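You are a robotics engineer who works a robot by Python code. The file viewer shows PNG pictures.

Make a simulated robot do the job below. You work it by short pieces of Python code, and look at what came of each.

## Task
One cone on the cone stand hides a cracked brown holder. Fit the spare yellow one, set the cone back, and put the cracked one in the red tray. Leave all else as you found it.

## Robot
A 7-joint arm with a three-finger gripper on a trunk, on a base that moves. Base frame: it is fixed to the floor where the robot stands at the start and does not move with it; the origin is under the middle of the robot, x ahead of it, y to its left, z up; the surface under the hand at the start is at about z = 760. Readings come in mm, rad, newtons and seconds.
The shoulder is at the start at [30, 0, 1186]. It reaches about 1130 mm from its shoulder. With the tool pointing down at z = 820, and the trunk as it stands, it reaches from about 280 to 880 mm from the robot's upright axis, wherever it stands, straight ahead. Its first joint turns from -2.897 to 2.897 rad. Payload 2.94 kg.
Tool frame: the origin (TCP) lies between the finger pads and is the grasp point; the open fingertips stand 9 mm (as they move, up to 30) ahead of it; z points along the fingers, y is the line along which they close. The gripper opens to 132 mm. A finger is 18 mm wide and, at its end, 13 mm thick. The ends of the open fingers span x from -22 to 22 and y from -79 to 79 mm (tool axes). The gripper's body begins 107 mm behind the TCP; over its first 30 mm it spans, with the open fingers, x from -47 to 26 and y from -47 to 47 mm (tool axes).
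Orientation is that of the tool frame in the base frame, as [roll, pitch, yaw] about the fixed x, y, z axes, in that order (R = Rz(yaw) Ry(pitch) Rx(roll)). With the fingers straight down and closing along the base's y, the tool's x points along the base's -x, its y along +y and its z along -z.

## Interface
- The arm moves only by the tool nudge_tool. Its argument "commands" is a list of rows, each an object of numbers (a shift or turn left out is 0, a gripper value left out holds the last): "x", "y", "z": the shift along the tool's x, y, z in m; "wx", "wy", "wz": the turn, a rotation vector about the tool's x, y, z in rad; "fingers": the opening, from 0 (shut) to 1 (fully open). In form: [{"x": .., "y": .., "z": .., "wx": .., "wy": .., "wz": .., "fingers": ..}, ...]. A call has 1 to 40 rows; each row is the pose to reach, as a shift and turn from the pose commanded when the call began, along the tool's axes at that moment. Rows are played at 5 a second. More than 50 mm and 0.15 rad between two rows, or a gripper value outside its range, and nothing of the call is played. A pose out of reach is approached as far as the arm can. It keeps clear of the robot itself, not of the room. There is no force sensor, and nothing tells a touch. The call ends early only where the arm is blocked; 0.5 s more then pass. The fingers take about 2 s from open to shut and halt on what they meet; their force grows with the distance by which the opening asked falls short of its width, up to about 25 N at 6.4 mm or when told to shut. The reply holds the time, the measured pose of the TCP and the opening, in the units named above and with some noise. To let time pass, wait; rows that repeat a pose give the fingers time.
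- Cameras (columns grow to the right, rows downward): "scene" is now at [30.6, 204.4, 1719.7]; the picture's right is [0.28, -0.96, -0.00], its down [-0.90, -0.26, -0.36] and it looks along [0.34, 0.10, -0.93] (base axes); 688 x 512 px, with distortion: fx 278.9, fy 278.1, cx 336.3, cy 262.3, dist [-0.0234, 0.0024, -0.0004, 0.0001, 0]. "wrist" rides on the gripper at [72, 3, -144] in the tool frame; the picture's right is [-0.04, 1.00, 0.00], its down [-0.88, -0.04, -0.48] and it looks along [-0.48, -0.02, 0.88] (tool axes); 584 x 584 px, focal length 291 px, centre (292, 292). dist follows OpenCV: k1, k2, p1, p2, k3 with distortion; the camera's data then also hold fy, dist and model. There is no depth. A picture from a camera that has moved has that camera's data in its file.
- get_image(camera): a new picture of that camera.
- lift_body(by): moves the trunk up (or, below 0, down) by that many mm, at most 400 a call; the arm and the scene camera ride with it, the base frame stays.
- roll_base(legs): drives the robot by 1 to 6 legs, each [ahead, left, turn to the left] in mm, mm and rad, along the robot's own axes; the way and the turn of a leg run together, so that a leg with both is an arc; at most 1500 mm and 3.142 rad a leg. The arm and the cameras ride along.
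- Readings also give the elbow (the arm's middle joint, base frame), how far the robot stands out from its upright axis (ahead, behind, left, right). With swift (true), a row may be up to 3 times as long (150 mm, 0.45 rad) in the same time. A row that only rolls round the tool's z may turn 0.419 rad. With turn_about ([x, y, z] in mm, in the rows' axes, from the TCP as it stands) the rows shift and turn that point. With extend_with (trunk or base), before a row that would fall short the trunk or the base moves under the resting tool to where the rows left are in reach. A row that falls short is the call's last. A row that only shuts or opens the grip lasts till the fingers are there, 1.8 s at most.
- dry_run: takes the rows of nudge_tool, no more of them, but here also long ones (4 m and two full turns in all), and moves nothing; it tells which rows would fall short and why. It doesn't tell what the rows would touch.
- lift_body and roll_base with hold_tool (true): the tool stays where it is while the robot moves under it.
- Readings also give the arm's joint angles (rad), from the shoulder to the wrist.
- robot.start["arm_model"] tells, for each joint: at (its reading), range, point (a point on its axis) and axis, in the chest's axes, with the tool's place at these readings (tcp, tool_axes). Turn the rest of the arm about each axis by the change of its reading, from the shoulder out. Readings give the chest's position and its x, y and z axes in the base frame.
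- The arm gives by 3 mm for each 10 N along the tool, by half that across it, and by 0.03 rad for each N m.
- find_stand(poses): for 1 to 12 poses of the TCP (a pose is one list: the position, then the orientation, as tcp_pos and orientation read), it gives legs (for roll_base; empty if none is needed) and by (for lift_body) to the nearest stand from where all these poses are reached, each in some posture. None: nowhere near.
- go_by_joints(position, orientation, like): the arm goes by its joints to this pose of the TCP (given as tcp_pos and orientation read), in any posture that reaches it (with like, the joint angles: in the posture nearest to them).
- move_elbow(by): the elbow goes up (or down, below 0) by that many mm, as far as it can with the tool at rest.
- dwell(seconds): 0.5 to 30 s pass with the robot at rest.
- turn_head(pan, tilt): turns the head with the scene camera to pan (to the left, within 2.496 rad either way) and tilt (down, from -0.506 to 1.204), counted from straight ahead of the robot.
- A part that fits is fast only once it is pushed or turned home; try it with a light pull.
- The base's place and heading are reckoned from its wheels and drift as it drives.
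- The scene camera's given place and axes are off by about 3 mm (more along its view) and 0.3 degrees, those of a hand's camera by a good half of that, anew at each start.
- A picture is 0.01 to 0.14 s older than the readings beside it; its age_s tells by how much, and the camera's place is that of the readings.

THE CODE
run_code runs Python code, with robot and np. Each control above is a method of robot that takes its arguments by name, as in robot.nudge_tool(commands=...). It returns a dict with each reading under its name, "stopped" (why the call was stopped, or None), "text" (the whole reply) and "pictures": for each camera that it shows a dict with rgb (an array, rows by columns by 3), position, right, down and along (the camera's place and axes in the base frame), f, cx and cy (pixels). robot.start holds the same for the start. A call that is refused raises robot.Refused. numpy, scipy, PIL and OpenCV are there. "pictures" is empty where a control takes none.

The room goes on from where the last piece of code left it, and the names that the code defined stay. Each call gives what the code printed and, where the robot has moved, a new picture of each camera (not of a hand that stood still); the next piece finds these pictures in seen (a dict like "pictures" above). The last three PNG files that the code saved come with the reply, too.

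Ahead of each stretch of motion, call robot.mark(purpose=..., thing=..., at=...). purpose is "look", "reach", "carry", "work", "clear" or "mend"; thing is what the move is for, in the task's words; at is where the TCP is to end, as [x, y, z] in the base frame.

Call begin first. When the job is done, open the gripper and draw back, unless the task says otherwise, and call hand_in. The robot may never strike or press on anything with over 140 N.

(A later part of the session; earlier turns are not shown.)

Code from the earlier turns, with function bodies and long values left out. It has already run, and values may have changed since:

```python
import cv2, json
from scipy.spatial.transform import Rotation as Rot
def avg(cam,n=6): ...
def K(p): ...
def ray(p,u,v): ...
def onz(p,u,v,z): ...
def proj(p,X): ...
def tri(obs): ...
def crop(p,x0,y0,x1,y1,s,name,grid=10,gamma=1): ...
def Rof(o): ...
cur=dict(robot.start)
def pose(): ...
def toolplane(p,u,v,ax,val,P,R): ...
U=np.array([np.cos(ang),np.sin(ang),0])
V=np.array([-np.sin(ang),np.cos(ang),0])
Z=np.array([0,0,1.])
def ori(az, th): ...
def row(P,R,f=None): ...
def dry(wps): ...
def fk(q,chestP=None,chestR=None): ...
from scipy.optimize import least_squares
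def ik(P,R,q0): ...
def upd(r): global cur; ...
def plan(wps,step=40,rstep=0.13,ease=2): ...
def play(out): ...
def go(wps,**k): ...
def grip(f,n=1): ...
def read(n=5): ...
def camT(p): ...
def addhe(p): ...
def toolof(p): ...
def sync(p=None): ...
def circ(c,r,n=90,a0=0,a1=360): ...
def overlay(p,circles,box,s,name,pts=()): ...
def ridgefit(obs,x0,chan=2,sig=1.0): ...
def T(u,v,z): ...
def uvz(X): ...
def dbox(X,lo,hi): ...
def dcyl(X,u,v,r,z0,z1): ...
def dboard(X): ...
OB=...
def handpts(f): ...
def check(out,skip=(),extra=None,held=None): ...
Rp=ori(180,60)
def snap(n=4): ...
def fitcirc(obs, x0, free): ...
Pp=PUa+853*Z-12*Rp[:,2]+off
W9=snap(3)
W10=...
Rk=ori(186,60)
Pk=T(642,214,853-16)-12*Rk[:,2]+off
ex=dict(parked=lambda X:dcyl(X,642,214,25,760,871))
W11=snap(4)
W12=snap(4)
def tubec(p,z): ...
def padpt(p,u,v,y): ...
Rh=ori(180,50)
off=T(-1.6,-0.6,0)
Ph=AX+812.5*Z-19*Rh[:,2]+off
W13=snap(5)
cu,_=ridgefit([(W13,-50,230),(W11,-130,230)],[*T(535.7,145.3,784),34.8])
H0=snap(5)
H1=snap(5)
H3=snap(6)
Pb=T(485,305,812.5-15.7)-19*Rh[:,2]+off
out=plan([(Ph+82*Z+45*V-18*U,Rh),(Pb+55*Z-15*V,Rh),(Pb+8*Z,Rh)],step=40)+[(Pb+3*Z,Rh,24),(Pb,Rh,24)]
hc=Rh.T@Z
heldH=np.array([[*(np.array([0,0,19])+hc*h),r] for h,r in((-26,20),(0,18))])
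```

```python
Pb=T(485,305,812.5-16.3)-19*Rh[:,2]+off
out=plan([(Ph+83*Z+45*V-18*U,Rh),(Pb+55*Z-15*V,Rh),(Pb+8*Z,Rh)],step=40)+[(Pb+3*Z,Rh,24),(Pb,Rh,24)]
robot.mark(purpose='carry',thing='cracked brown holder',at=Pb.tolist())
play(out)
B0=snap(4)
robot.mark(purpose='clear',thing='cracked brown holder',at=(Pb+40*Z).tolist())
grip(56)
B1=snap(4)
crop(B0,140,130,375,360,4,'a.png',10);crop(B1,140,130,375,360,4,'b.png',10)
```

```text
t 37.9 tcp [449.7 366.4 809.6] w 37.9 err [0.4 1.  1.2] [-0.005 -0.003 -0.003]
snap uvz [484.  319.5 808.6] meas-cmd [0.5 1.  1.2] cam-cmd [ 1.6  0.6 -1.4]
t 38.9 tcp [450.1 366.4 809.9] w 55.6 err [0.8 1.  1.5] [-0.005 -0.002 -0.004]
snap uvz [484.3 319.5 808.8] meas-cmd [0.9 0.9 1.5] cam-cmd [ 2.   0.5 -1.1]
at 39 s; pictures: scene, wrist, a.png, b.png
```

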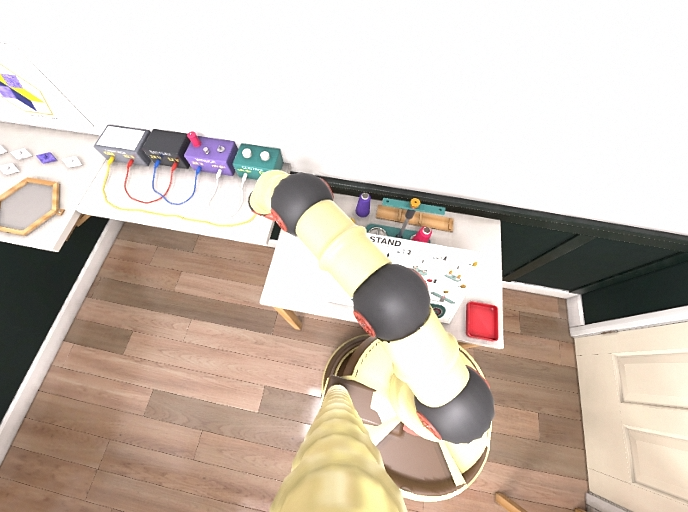

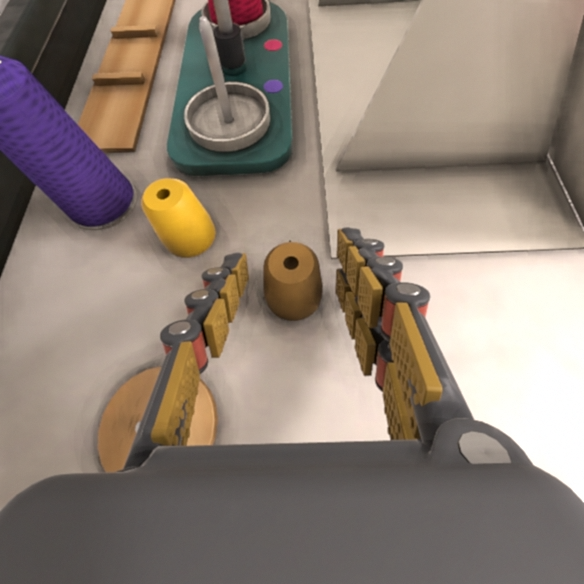

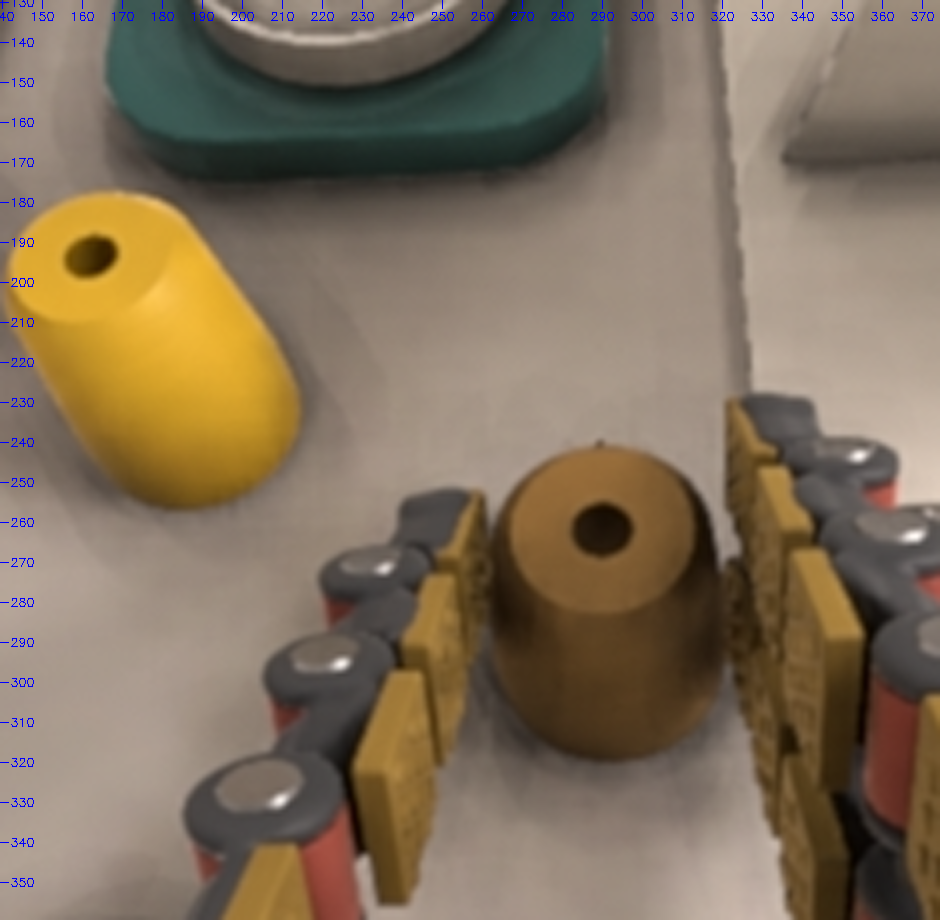

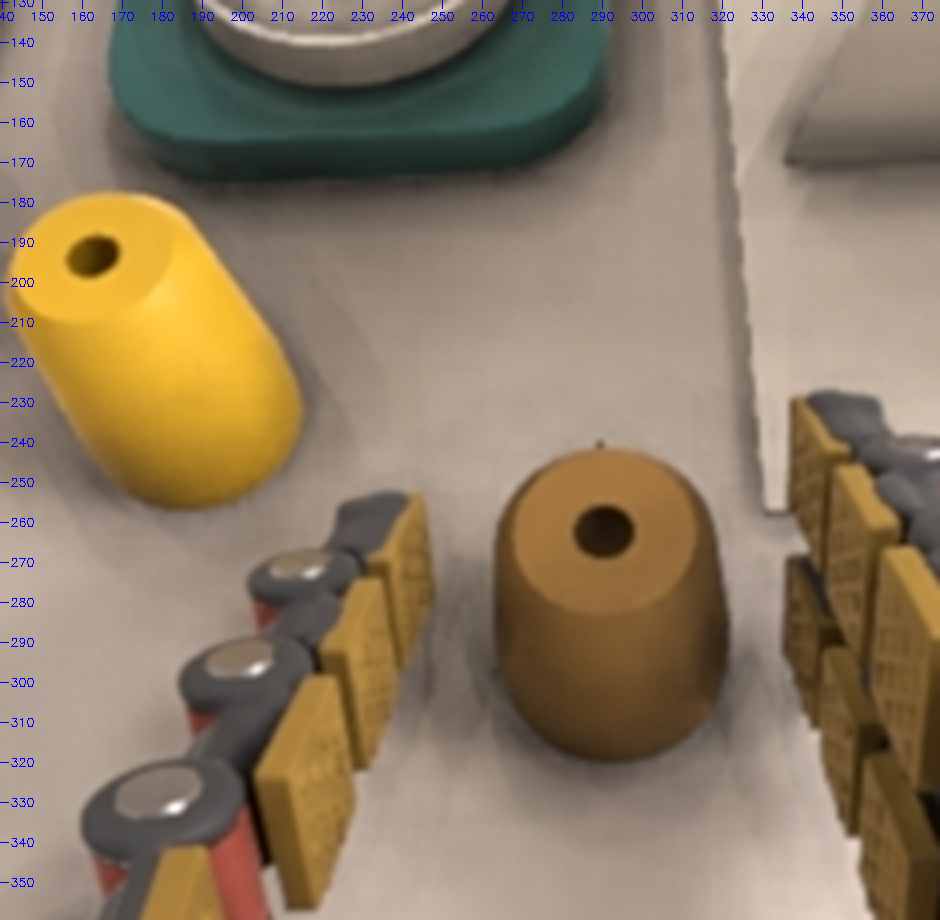

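```python
def hole(p,u,v,rad=11):
    im=p['rgb'][:,:,0].astype(float)
    for _ in range(3):
        yy,xx=np.mgrid[:im.shape[0],:im.shape[1]];d=np.hypot(xx-u,yy-v)
        ring=np.median(im[(d>rad-1.5)&(d<rad+.5)]);inn=np.percentile(im[d<3.5],90)
        w=np.clip((ring-im)/(ring-inn)*1.6-.3,0,1)*(d<rad-1.5)
        u,v=(w*xx).sum()/w.sum(),(w*yy).sum()/w.sum()
    return np.array([u,v]),w.sum()
hb,_a=hole(B1,290.4,262.1);hs,_b=hole(B1,162.5,193.3);hb0,_c=hole(B0,290.2,261.8);h3,_d=hole(H3,290.2,261.8)
print(hb,_a,hs,_b,hb0,_c,h3,_d)
for z in (806,808):print(uvz(onz(B1,*hb,z)).round(1),uvz(onz(B1,*hs,z)).round(1),uvz(onz(B1,*h3,z)).round(1))
d=onz(B1,*hs,807.5)-onz(B1,*h3,807.5)
Ps=Pb+d-0.4*Z;print(uvz(Ps),uvz(Ps+19*Rh[:,2]-off))
ex['brown']=lambda X:dcyl(X,485,305,19,760,808)
out=plan([(Pb+46*Z-8*V+2*U,Rh,58),(Pb+50*Z-25*V+45*U,Rh,58),(Ps+34*Z+8*V,Rh,58),(Ps,Rh,56)],step=30)
check(out,skip=('purple',),extra=ex);print(np.array([uvz(o[0]+19*Rh[:,2]).round() for o in out]))
```

```text
[290.61774316 262.54731212] 154.07586206896553 [163.02364202 193.62957415] 108.14327485380116 [290.14452462 262.03629032] 157.06666666666666 [290.14964636 262.0119398 ] 157.0157894736842
[484.6 305.1 806. ] [566.9 250.2 806. ] [484.9 304.7 806. ]
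[484.6 306.1 808. ] [565.8 252.  808. ] [484.9 305.8 808. ]
[564.6194344  265.009775   808.01296458] [566.2194344  251.05493058 795.8       ]
8 rows; {'brown': (8, 0, [-10.0, -28.0, 27.0]), 'spare': (9, 7, [-10.0, -28.0, 27.0]), 'table': (14, 7, [-22.0, 28.0, 27.0]), 'parked': (19, 7, [10.0, -41.0, 27.0]), 'box': (46, 7, [0.0, 0.0, -268.0]), 'cupP': (53, 7, [22.0, 28.0, 27.0]), 'disc': (53, 0, [-10.0, -50.0, -11.0]), 'shelf': (54, 0, [-47.0, 0.0, -165.0])}
q end [-0.82  1.06  0.38  1.04 -0.63  1.37 -0.49] max dq [0.04 0.05 0.02 0.04 0.03 0.02 0.04]
[[483. 303. 816.]
 [485. 298. 840.]
 [498. 291. 845.]
 [527. 280. 846.]
 [553. 267. 840.]
 [565. 257. 827.]
 [565. 252. 808.]
 [565. 250. 796.]]
at 39 s; pictures: none, as the robot has not moved
```

```python
Ps=Ps+T(-.3,.6,0)
out=plan([(Pb+46*Z-8*V+2*U,Rh,58),(Pb+50*Z-25*V+45*U,Rh,58),(Ps+34*Z+8*V,Rh,58),(Ps,Rh,56)],step=30)
robot.mark(purpose='reach',thing='spare yellow holder',at=Ps.tolist())
play(out)
Y0=snap(5)
hy,a=hole(Y0,290.2,262);print(hy,a,uvz(onz(Y0,*hy,807.5)-onz(Y0,*h3,807.5)))
crop(Y0,215,190,375,360,5,'a.png',10)
```

```text
t 42.0 tcp [537.  319.5 808.6] w 56.1 err [ 1.9 -0.8  0.6] [-0.005 -0.003 -0.001]
snap uvz [566.  265.  808.5] meas-cmd [ 1.8 -1.   0.6] cam-cmd [ 3.4 -0.6  0.9]
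[292.64505905 263.17431109] 162.40983606557376 [-1.40991863  0.81636759  0.        ]
at 42 s; pictures: scene, wrist, a.png
```

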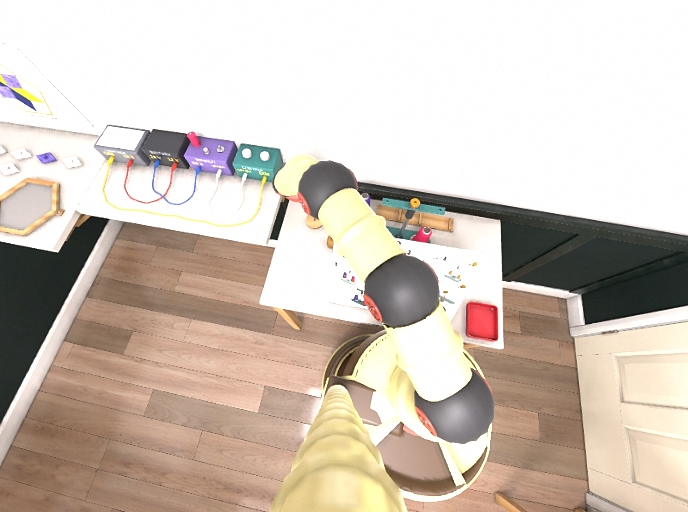

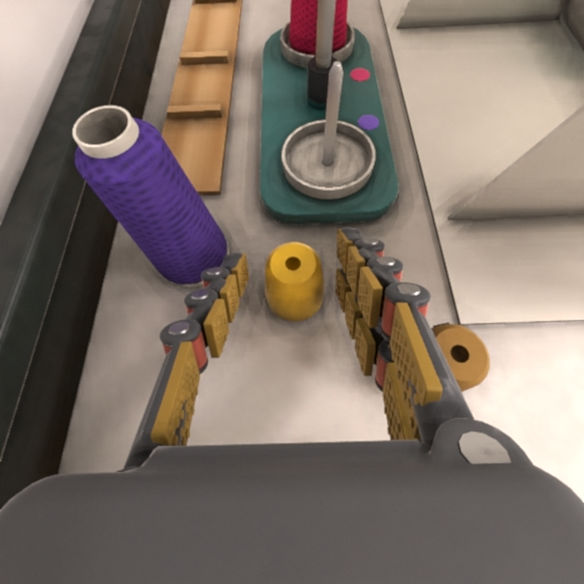

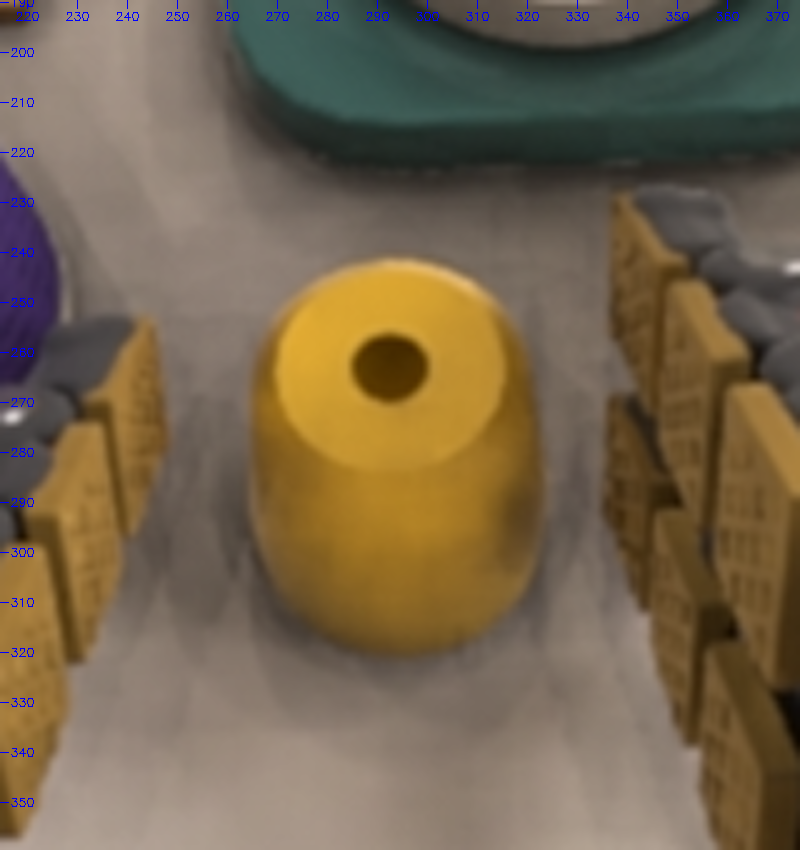

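```python
Ps=Ps+T(-1.3,.6,0)
play([(Ps,Rh,54),(Ps,Rh,24),(Ps,Rh,24)])
Y1=snap(5);hy,a=hole(Y1,290.2,262);print(hy,a,h3)
if 34<cur['width']<42:
    robot.mark(purpose='carry',thing='spare yellow holder',at=Ph.tolist())
    out=plan([(Ps+45*Z-4*U-4*V,Rh),(Ph+90*Z+45*V+8*U,Rh),(Ph+88*Z+6*V,Rh),(Ph+80*Z,Rh)],step=34)
    check(out,skip=('purple','spare','table'),extra={**ex,'pin':lambda X:dcyl(X,535.8,145.8,4,776,848)});print(np.array([uvz(o[0]+19*Rh[:,2]-36.5*Z).round() for o in out]))
    play(out)
    Y2=snap(6);hy2,a=hole(Y2,290.2,262);print(hy2,a)
    crop(Y2,215,190,375,400,5,'a.png',10)
```

```text
t 43.3 tcp [536.7 320.2 808.8] w 37.9 err [ 2.9 -0.6  0.8] [-0.008 -0.002 -0.001]
snap uvz [565.  265.4 808.7] meas-cmd [ 2.8 -0.9  0.8] cam-cmd [ 2.8 -1.7  1.3]
[290.29081037 262.52419604] 159.1092936802974 [290.14964636 262.0119398 ]
8 rows; {'brown': (25, 0, [-22.0, 37.0, -21.0]), 'pin': (25, 7, [-22.0, 15.0, 30.0]), 'parked': (32, 0, [10.0, -28.0, 30.0]), 'box': (51, 0, [0.0, 0.0, -268.0]), 'bar': (51, 7, [72.0, 3.0, -150.0]), 'pole': (51, 7, [22.0, 15.0, 30.0]), 'cupP': (59, 0, [22.0, 28.0, 30.0])}
q end [-0.72  0.68  0.5   1.4  -0.71  1.26 -0.47] max dq [0.03 0.08 0.03 0.07 0.02 0.04 0.01]
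[[562. 251. 775.]
 [559. 248. 801.]
 [555. 239. 826.]
 [550. 220. 851.]
 [544. 197. 865.]
 [538. 171. 866.]
 [534. 152. 864.]
 [534. 145. 856.]]
t 45.3 tcp [516.4 213.5 904.2] w 37.9 err [ 0.7  1.5 -0.5] [-0.008 -0.001 -0.004]
snap uvz [535.  160.3 904.5] meas-cmd [ 0.9  1.4 -0.5] cam-cmd [ 1.6 -0.3  0.1]
[290.30774776 262.53020021] 155.47248322147652
at 45 s; pictures: scene, wrist, a.png
```

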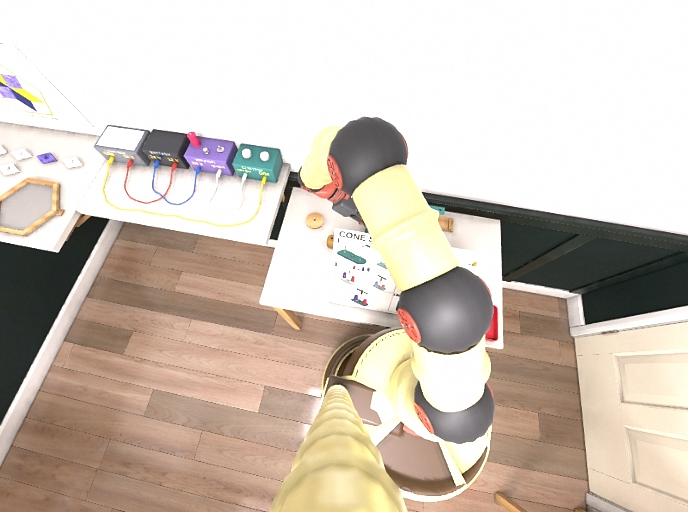

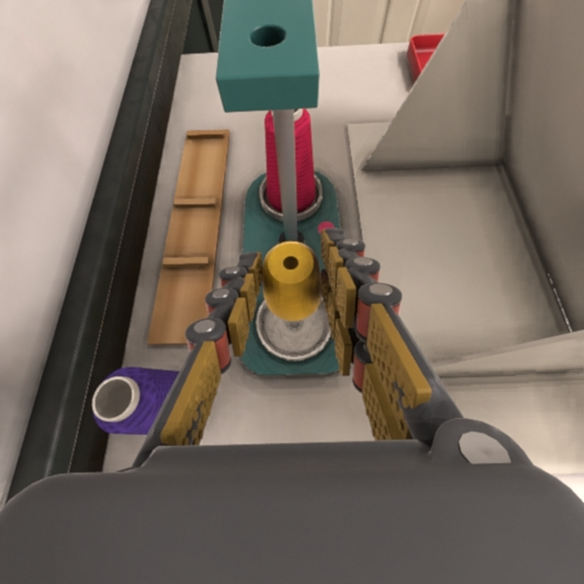

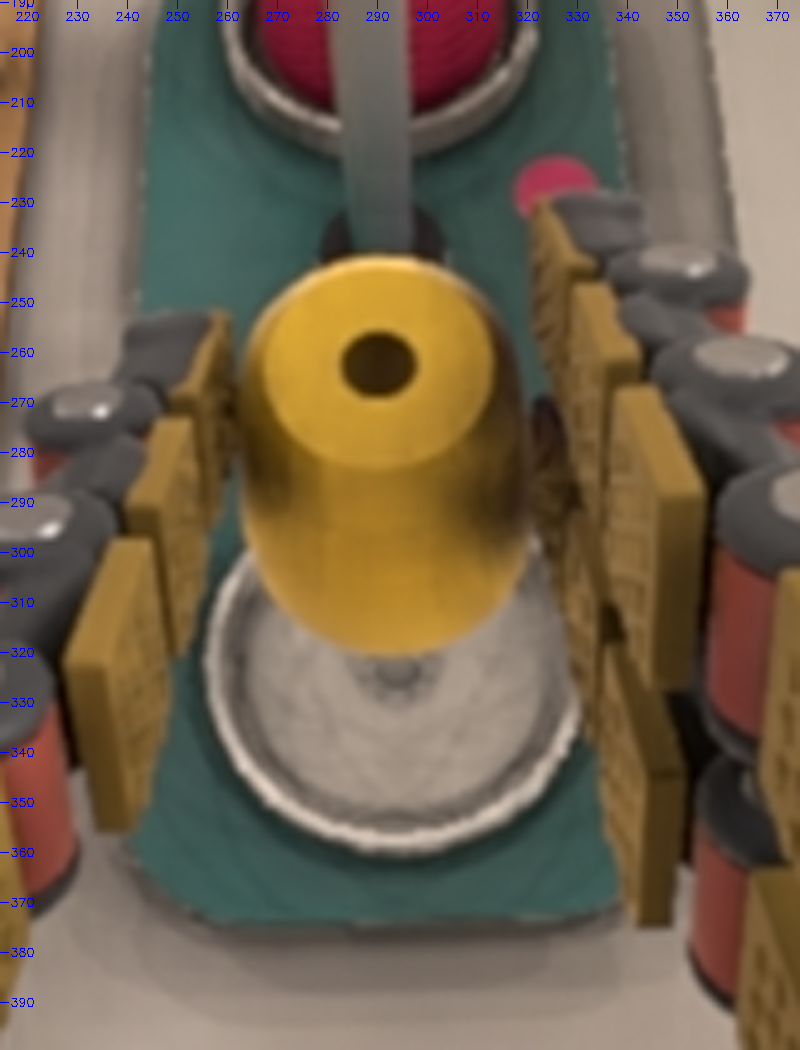

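```python
def shift(a,b,box):
    x0,y0,x1,y1=box
    A=cv2.cvtColor(a['rgb'],cv2.COLOR_RGB2GRAY).astype(np.float32);B=cv2.cvtColor(b['rgb'],cv2.COLOR_RGB2GRAY).astype(np.float32)
    M=np.array([[1,0,x0],[0,1,y0]],np.float32)
    cc,M=cv2.findTransformECC(A[y0:y1,x0:x1],B,M,cv2.MOTION_TRANSLATION,(3,100,1e-6),None,3)
    return np.array([M[0,2]-x0,M[1,2]-y0]),round(cc,3)
res={}
for n,box,z in (('cup',(254,330,326,366),785),('bar',(245,18,298,58),1012.5),('cupP',(256,185,326,222),785)):
    s,cc=shift(H3,Y2,box);c=np.array([(box[0]+box[2])/2,(box[1]+box[3])/2]);res[n]=uvz(onz(H3,*(c+s),z)-onz(H3,*c,z));print(n,s,cc,res[n].round(2))
print('holder',uvz(onz(H3,*hy2,904)-onz(H3,*h3,904)).round(2))
corr=T(0.9,-0.2,0)
Pi=Ph+corr
play([(Pi+h*Z,Rh,24) for h in (77,73,69,64,58)])
Y3=snap(5);hy3,a=hole(Y3,290.2,262);print(hy3,a)
crop(Y3,215,190,375,400,5,'a.png',10)
```

```text
cup [-1.2871552  0.3182068] 0.995 [1.19 0.25 0.  ]
bar [-4.024765 -2.669366] 0.998 [ 0.93 -1.12  0.  ]
cupP [-0.70391846  0.33358765] 0.983 [0.81 0.41 0.  ]
holder [-0.08  0.34  0.  ]
t 46.8 tcp [516.8 213.3 884.3] w 37.9 err [0.2 1.4 1.6] [-0.008 -0.002 -0.001]
snap uvz [535.4 160.4 883.6] meas-cmd [0.3 1.4 1.6] cam-cmd [0.6 1.  0.7]
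[290.32062629 262.52849126] 154.76986301369863
at 47 s; pictures: scene, wrist, a.png
```

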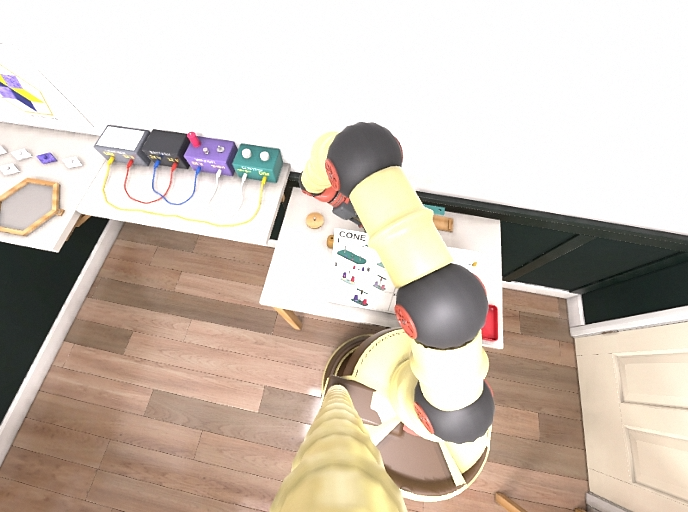

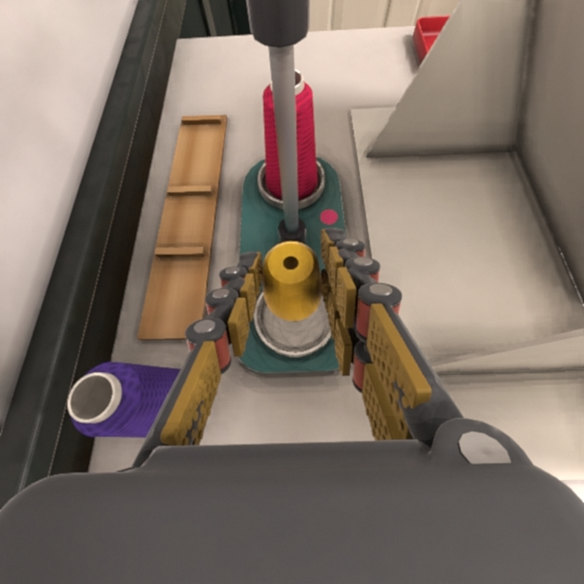

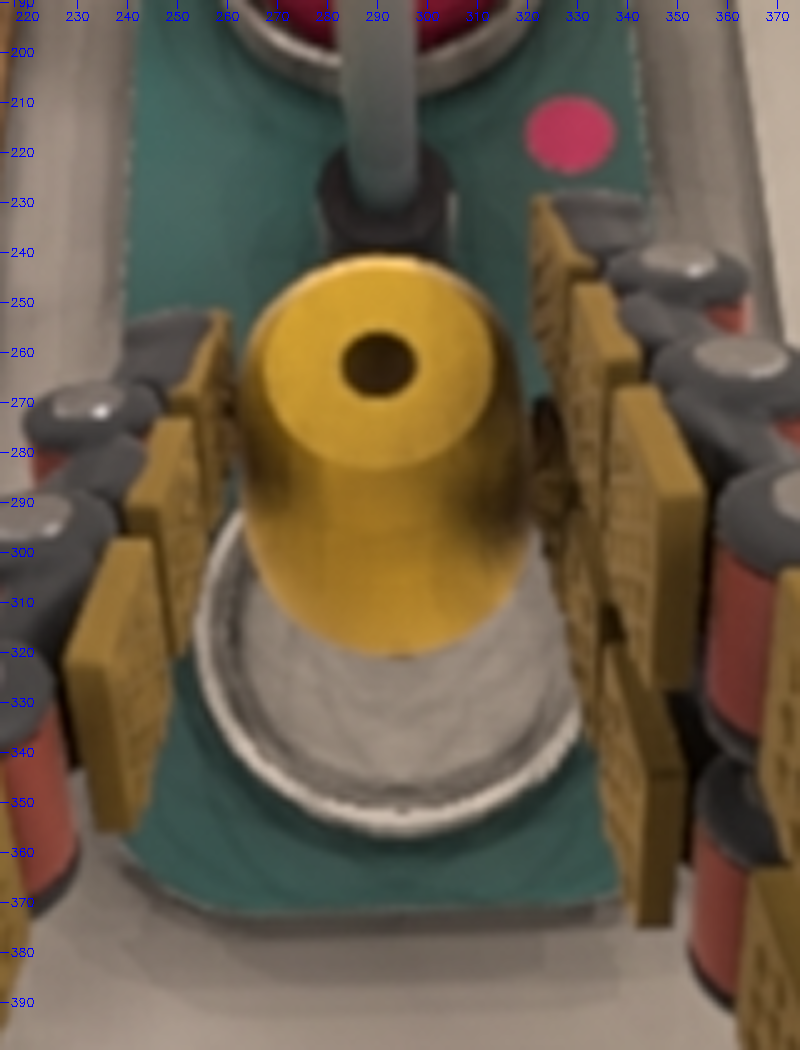

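```python
robot.mark(purpose='work',thing='spare yellow holder',at=(Pi-4*Z).tolist())
play([(Pi+h*Z-0.3*U,Rh,24) for h in (48,34,21,11,5,1,-2,-4,-4)])
Y4=snap(6)
def pintip(p,u=287.7,v=238.8):
    im=p['rgb'][:,:,2].astype(float);yy,xx=np.mgrid[:584,:584]
    for _ in range(4):
        w=np.clip((im-125)/25,0,1)*(np.hypot(xx-u,yy-v)<6);u,v=(w*xx).sum()/w.sum(),(w*yy).sum()/w.sum()
    return np.array([u,v]).round(2)
print(pintip(H1),pintip(Y4))
for n,box in (('cup',(262,324,322,346)),('cupP',(256,130,326,175)),('pin',(280,232,297,246)),('pole',(270,180,310,222))):print(n,shift(H1,Y4,box))
print('holder',shift(Y3,Y4,(268,285,318,324)))
crop(Y4,215,190,375,360,5,'a.png',10);crop(H1,215,190,375,360,5,'b.png',10)
```

```text
t 48.8 tcp [518.2 211.6 825.4] w 37.9 err [ 1.9 -0.3  4.7] [-0.008  0.001 -0.006]
snap uvz [536.1 159.2 824.3] meas-cmd [ 1.9 -0.5  4.7] cam-cmd [ 1.8 -0.6  6. ]
[287.98 239.19] [288.72 240.21]
cup (array([0.3894348 , 0.30471802], dtype=float32), 0.988)
cupP (array([0.2003479, 1.6420898], dtype=float32), 0.978)
pin (array([0.7362671 , 0.86608887], dtype=float32), 0.965)
pole (array([0.51727295, 1.423645  ], dtype=float32), 0.979)
holder (array([  0.54422 , -10.167023], dtype=float32), 0.463)
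at 49 s; pictures: scene, wrist, a.png, b.png
```

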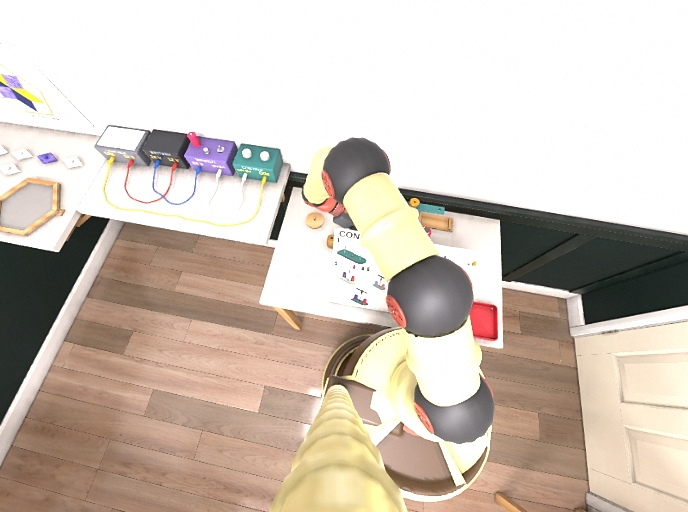

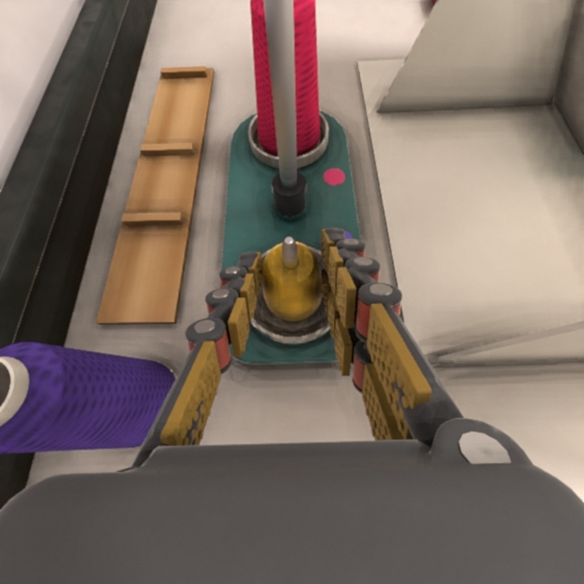

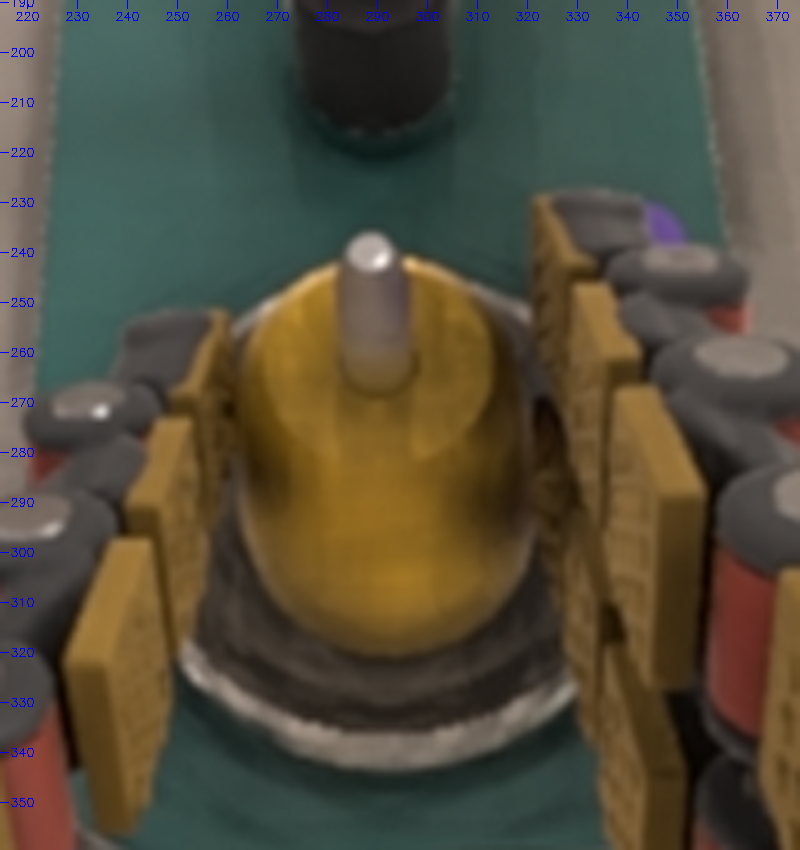

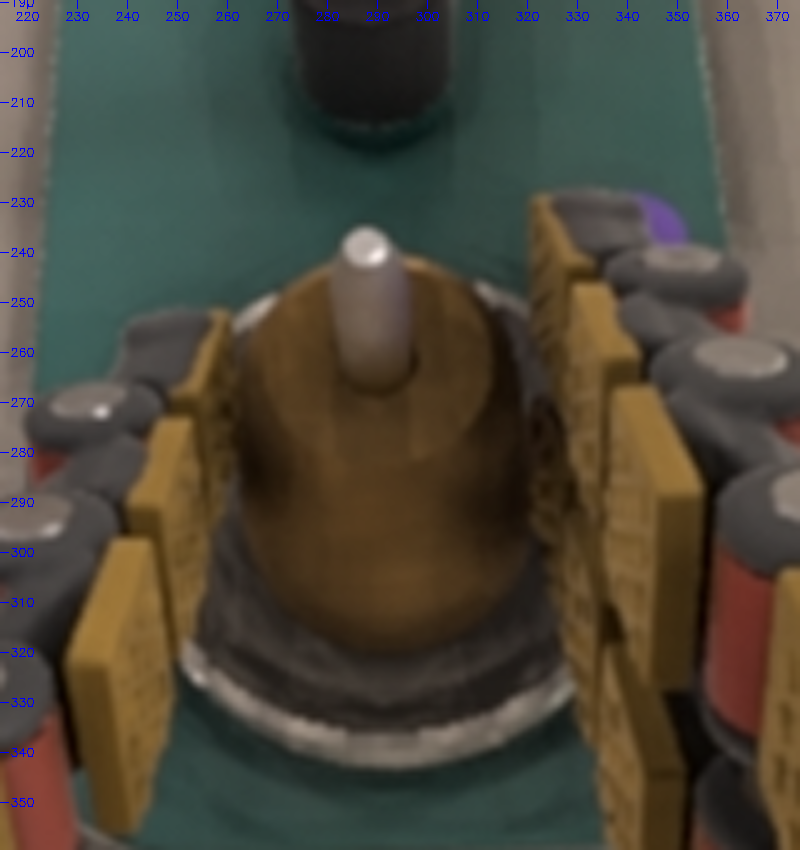

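```python
Pi2=Pi-0.3*U
play([(Pi2+1.6*Z,Rh,24)]*2)
Y5=snap(8)
print(pintip(Y4),pintip(Y5))
for n,box in (('cup',(262,324,322,346)),('cupP',(256,130,326,175)),('pin',(280,232,297,246)),('pole',(270,180,310,222)),('rack',(95,200,190,330)),('cone',(0,335,120,440))):print(n,shift(Y4,Y5,box),shift(H1,Y5,box))
crop(Y5,215,190,375,360,5,'a.png',10)
```

```text
t 49.2 tcp [518.6 211.4 825.6] w 37.9 err [ 2.3 -0.5 -0.7] [-0.001 -0.003 -0.003]
snap uvz [536.2 158.8 825.6] meas-cmd [ 2.2 -0.7 -0.7] cam-cmd [ 1.6 -1.9 -1.5]
[288.72 240.21] [289.49 241.07]
cup (array([ 0.57125854, -0.11105347], dtype=float32), 0.979) (array([0.9845276 , 0.22183228], dtype=float32), 0.98)
cupP (array([ 0.66119385, -0.8760376 ], dtype=float32), 0.99) (array([0.85232544, 0.7688141 ], dtype=float32), 0.984)
pin (array([0.6543884, 0.6476898], dtype=float32), 0.987) (array([1.5546875, 1.6302032], dtype=float32), 0.962)
pole (array([ 0.5095215 , -0.24269104], dtype=float32), 0.984) (array([1.0653381, 1.2079773], dtype=float32), 0.983)
rack (array([ 0.8632126, -0.3768158], dtype=float32), 0.995) (array([1.1850815 , 0.64105225], dtype=float32), 0.992)
cone (array([2.3719993, 1.3171082], dtype=float32), 0.995) (array([3.6408422, 1.803009 ], dtype=float32), 0.994)
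at 49 s; pictures: scene, wrist, a.png
```

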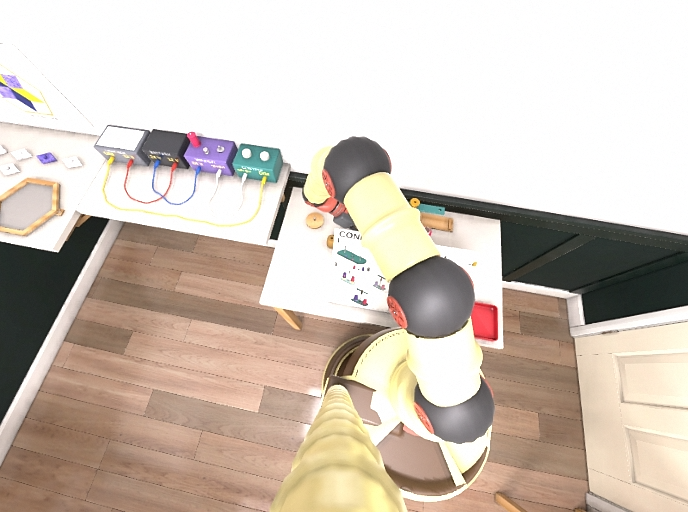

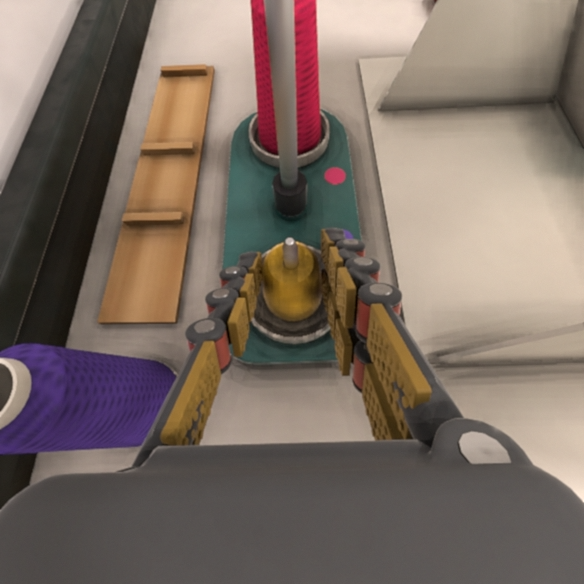

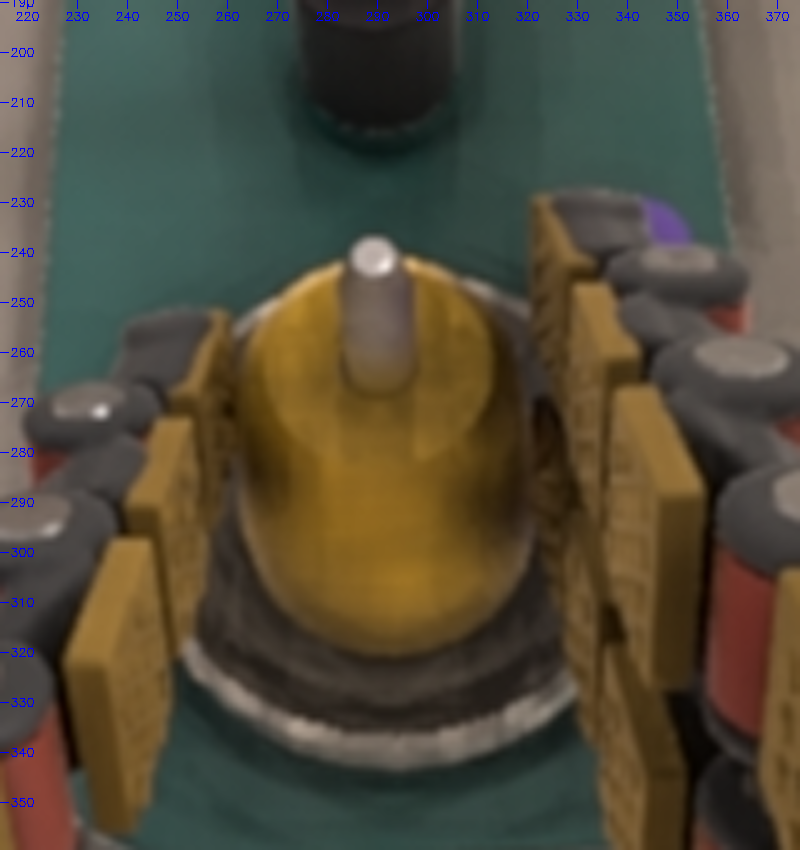

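```python
Y5=avg('wrist',10)|{k:Y5[k] for k in('position','right','down','along','P','R')}
feats=[((262,326,322,346),785),((246,135,275,170),785),((305,135,335,170),785),((280,232,297,246),848),((270,195,310,222),780),((155,60,215,82),772),((135,138,200,160),775),((115,206,188,228),775),((92,305,125,330),765),((165,305,186,328),765),((320,165,348,190),772),((350,52,378,72),763),((372,98,400,118),763),((535,90,570,115),763),((425,345,460,370),763),((0,345,40,425),871),((222,345,255,368),768)]
def relmove(a,b,Xg):
    Xs=[];uv=[]
    for box,z in feats:
        try:s,cc=shift(a,b,box)
        except Exception as e:continue
        if cc<.95:continue
        c=np.array([(box[0]+box[2])/2,(box[1]+box[3])/2]);Xs.append(onz(a,*c,z));uv.append(c+s)
    Xs=np.array(Xs);uv=np.array(uv)
    def f(x):
        X=Rot.from_rotvec(x[3:]/1000).inv().apply(Xs-Xg-x[:3])+Xg
        return (proj(a,X)-uv).ravel()
    s=least_squares(f,np.zeros(6),loss='soft_l1',f_scale=.15);J=s.jac
    print(len(Xs),'move uvz',uvz(s.x[:3]).round(2),'rot mrad',uvz(s.x[3:]).round(1),'rms',s.fun.std().round(2),'sd',(np.sqrt(np.diag(np.linalg.inv(J.T@J)))*s.fun.std()).round(2)[:3])
Xg=T(535.8,145.8,806)
relmove(H1,Y4,Xg);relmove(H1,Y5,Xg);relmove(Y4,Y5,Xg);relmove(H0,H1,Xg)
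```

```text
16 move uvz [ 0.19 -0.29  0.72] rot mrad [-5.3  2.6 -0.4] rms 0.23 sd [0.09 0.09 0.11]
15 move uvz [ 0.66 -0.44  0.8 ] rot mrad [2.5 0.1 0.4] rms 0.18 sd [0.07 0.06 0.09]
17 move uvz [ 0.35 -0.08  0.21] rot mrad [ 8.  -2.6  1.5] rms 0.16 sd [0.05 0.04 0.07]
14 move uvz [-0.04 -0.18 -0.69] rot mrad [-0.7  0.7  0.3] rms 0.11 sd [0.04 0.03 0.05]
at 49 s; pictures: none, as the robot has not moved
```

```python
robot.mark(purpose='clear',thing='spare yellow holder',at=T(541,208,866).tolist())
play([(Pi2+0.4*Z,Rh,24),(Pi2+0.4*Z,Rh,58)])
Y6=snap(5);crop(Y6,215,190,375,360,5,'a.png',10);crop(H0,215,190,375,360,5,'b.png',10)
Pk2=Pk+0.8*U-0.3*Z
out=plan([(T(538,206,866),Rh,64),(T(590,258,898),ori(183,50),70),(T(637,262,886),ori(185,53),70),(Pk2,Rk,68)],step=38)
OB['spare']=lambda X:dcyl(X,535.8,145.8,18,776,824);OB['pin']=lambda X:dcyl(X,535.8,145.8,4,776,848)
check(out,skip=('purple',),extra=ex)
```

```text
t 50.1 tcp [517.4 211.4 826. ] w 58.2 err [ 1.1 -0.5  0.9] [-0.    -0.002 -0.003]
snap uvz [535.7 158.9 825.8] meas-cmd [ 1.  -0.6  0.9] cam-cmd [ 1.6 -1.5  1.2]
9 rows; {'parked': (8, 7, [22.0, 34.0, 12.0]), 'spare': (13, 0, [10.0, -30.0, 26.0]), 'cupP': (20, 0, [-22.0, 30.0, 26.0]), 'rail': (23, 8, [-10.0, -56.0, -0.0]), 'pin': (25, 0, [10.0, -30.0, 26.0]), 'box': (26, 7, [0.0, 0.0, -268.0]), 'gus1': (39, 0, [-22.0, 52.0, -11.0]), 'table': (45, 0, [-22.0, 30.0, 26.0]), 'wall': (45, 7, [10.0, -56.0, -0.0]), 'rack': (52, 0, [-10.0, -43.0, 26.0]), 'bar': (53, 0, [72.0, 3.0, -150.0]), 'board': (55, 0, 'arm'), 'gus1b': (58, 0, [0.0, 52.0, -23.0])}
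q end [-0.76  1.15  0.32  0.94 -0.83  1.5  -0.61] max dq [0.03 0.11 0.05 0.11 0.05 0.06 0.06]
at 50 s; pictures: scene, wrist, a.png, b.png
```

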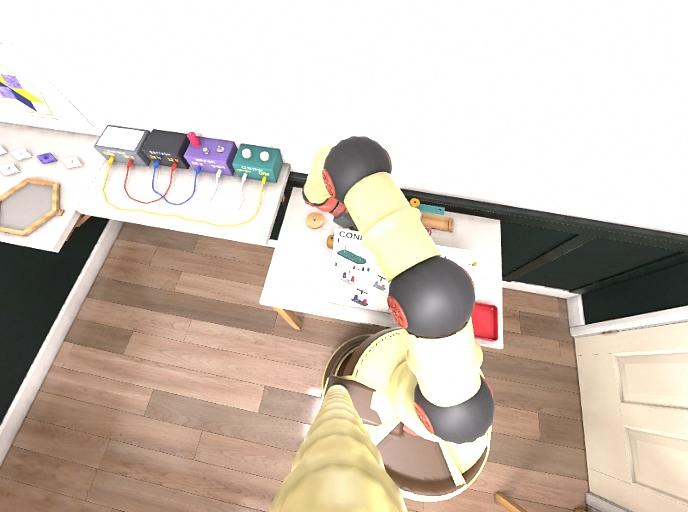

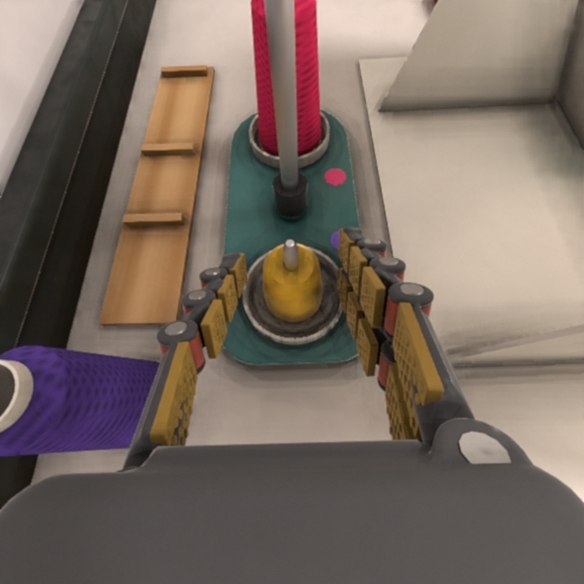

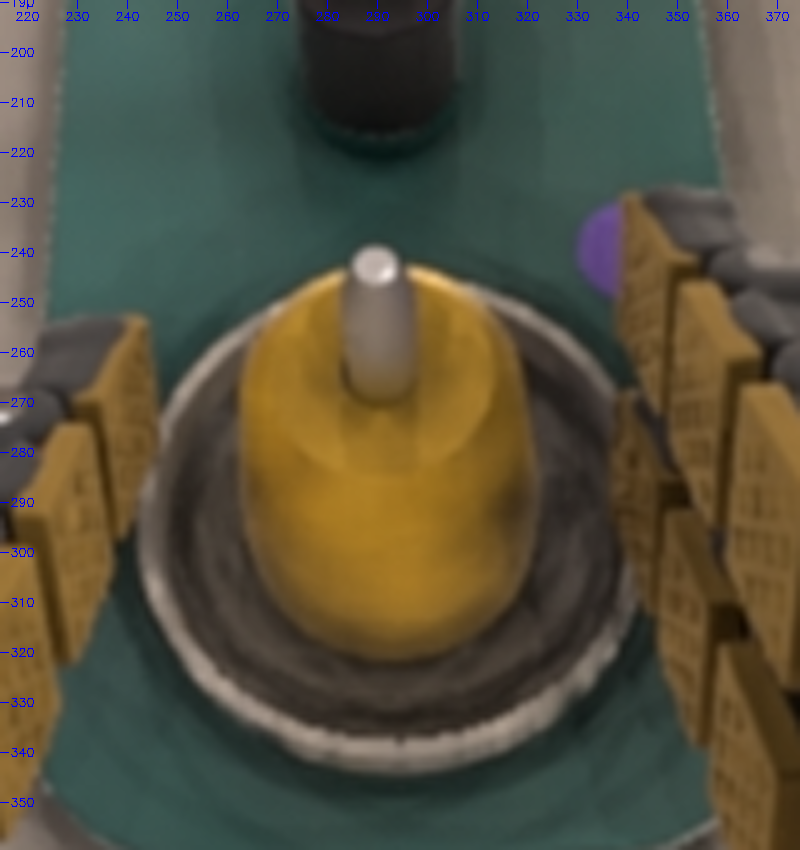

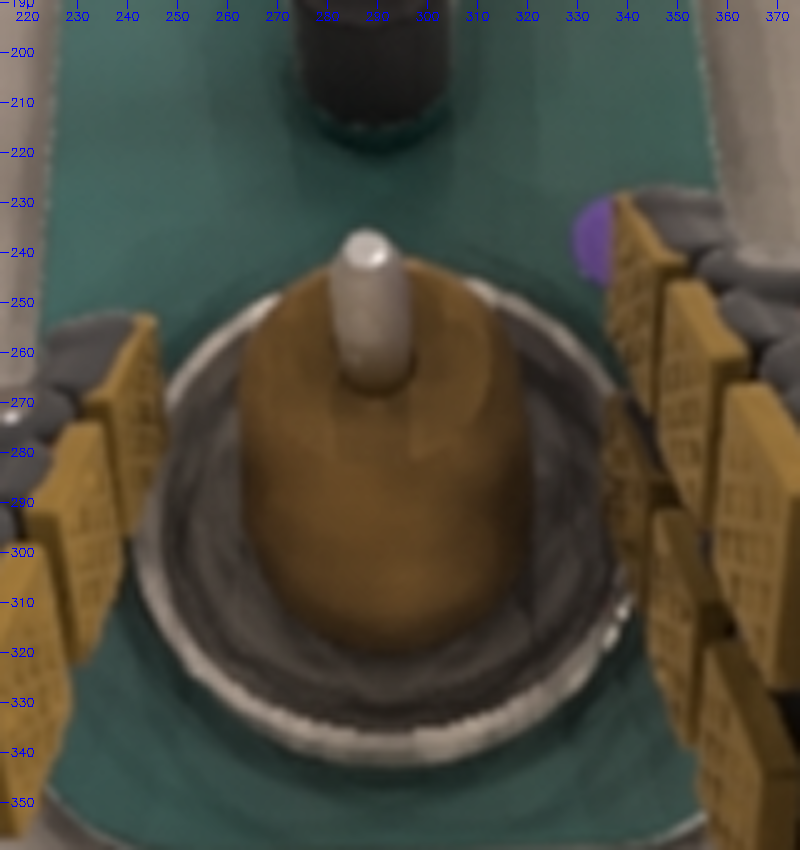

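```python
robot.mark(purpose='reach',thing='purple cone',at=Pk2.tolist())
play(out)
C0=snap(4);print(tubec(C0,870),tubec(W12,870),tubec(W9,886))
```

```text
t 52.5 tcp [615.4 285.3 843.6] w 68.8 err [ 0.5 -1.5  0.9] [-0.    -0.002 -0.008]
snap uvz [640.9 223.1 842.9] meas-cmd [ 0.4 -1.6  0.9] cam-cmd [ 1.8 -2.3 -0.6]
[284.99 239.07] [285.1  237.25] [287.92 236.11]
at 53 s; pictures: scene, wrist
```

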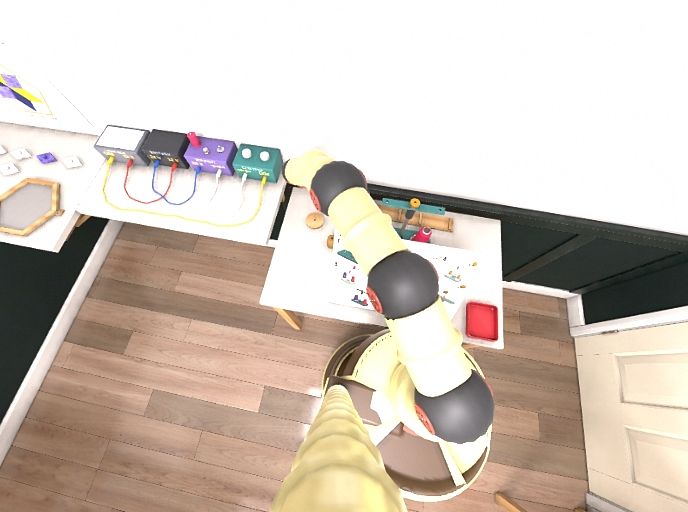

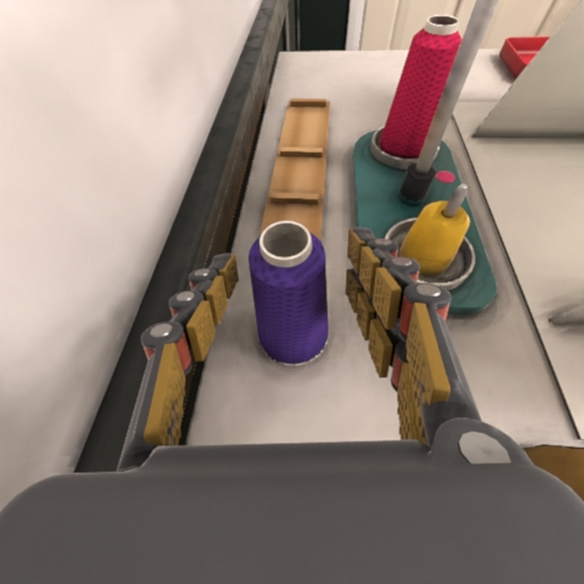

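```python
Pk3=Pk2+T(0.9,1.3,0)
play([(Pk3,Rk,66),(Pk3,Rk,34),(Pk3,Rk,34)])
C1=snap(4);print(tubec(C1,870),tubec(W11,870))
if 40<cur['width']<50:
    robot.mark(purpose='carry',thing='purple cone',at=Pp.tolist())
    out=plan([(Pk3+60*Z-2*U,Rk),(Pp+92*Z+42*V+62*U,ori(183,60)),(Pp+92*Z+4*V+5*U,Rp),(Pp+86*Z,Rp)],step=36)
    check(out,skip=('purple',));print(np.array([uvz(o[0]+12*o[1][:,2]-78*Z).round() for o in out]))
    play(out)
    C2=snap(4);print(tubec(C2,972),tubec(W10,978))
    crop(C2,200,170,390,440,4,'b.png',20)
```

```text
t 53.8 tcp [617.6 288.9 844. ] w 44.9 err [2.  0.7 1.3] [-0.001  0.    -0.009]
snap uvz [642.9 225.8 843.6] meas-cmd [2.  0.5 1.3] cam-cmd [ 3.2 -0.4  1.1]
[287.88 237.21] [288.   236.18]
8 rows; {'bar': (25, 6, [22.0, 17.0, -21.0]), 'box': (34, 0, [0.0, 0.0, -268.0]), 'knob': (45, 7, [22.0, 17.0, 30.0]), 'rail': (46, 0, [-10.0, -30.0, 30.0]), 'pole': (48, 7, [22.0, 17.0, 30.0])}
q end [-0.75  0.71  0.47  1.37 -0.76  1.44 -0.46] max dq [0.   0.1  0.04 0.09 0.01 0.03 0.05]
[[642. 215. 778.]
 [641. 215. 808.]
 [634. 212. 836.]
 [613. 198. 861.]
 [588. 182. 867.]
 [561. 164. 867.]
 [542. 151. 867.]
 [534. 145. 861.]]
t 55.9 tcp [516.5 208.6 946.4] w 44.9 err [0.5 0.7 1.4] [-0.007 -0.003 -0.001]
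snap uvz [534.5 155.8 945.8] meas-cmd [0.6 0.7 1.4] cam-cmd [ 0.4 -0.5  0.6]
[287.86 237.28] [287.97 236.21]
at 56 s; pictures: scene, wrist, b.png
```

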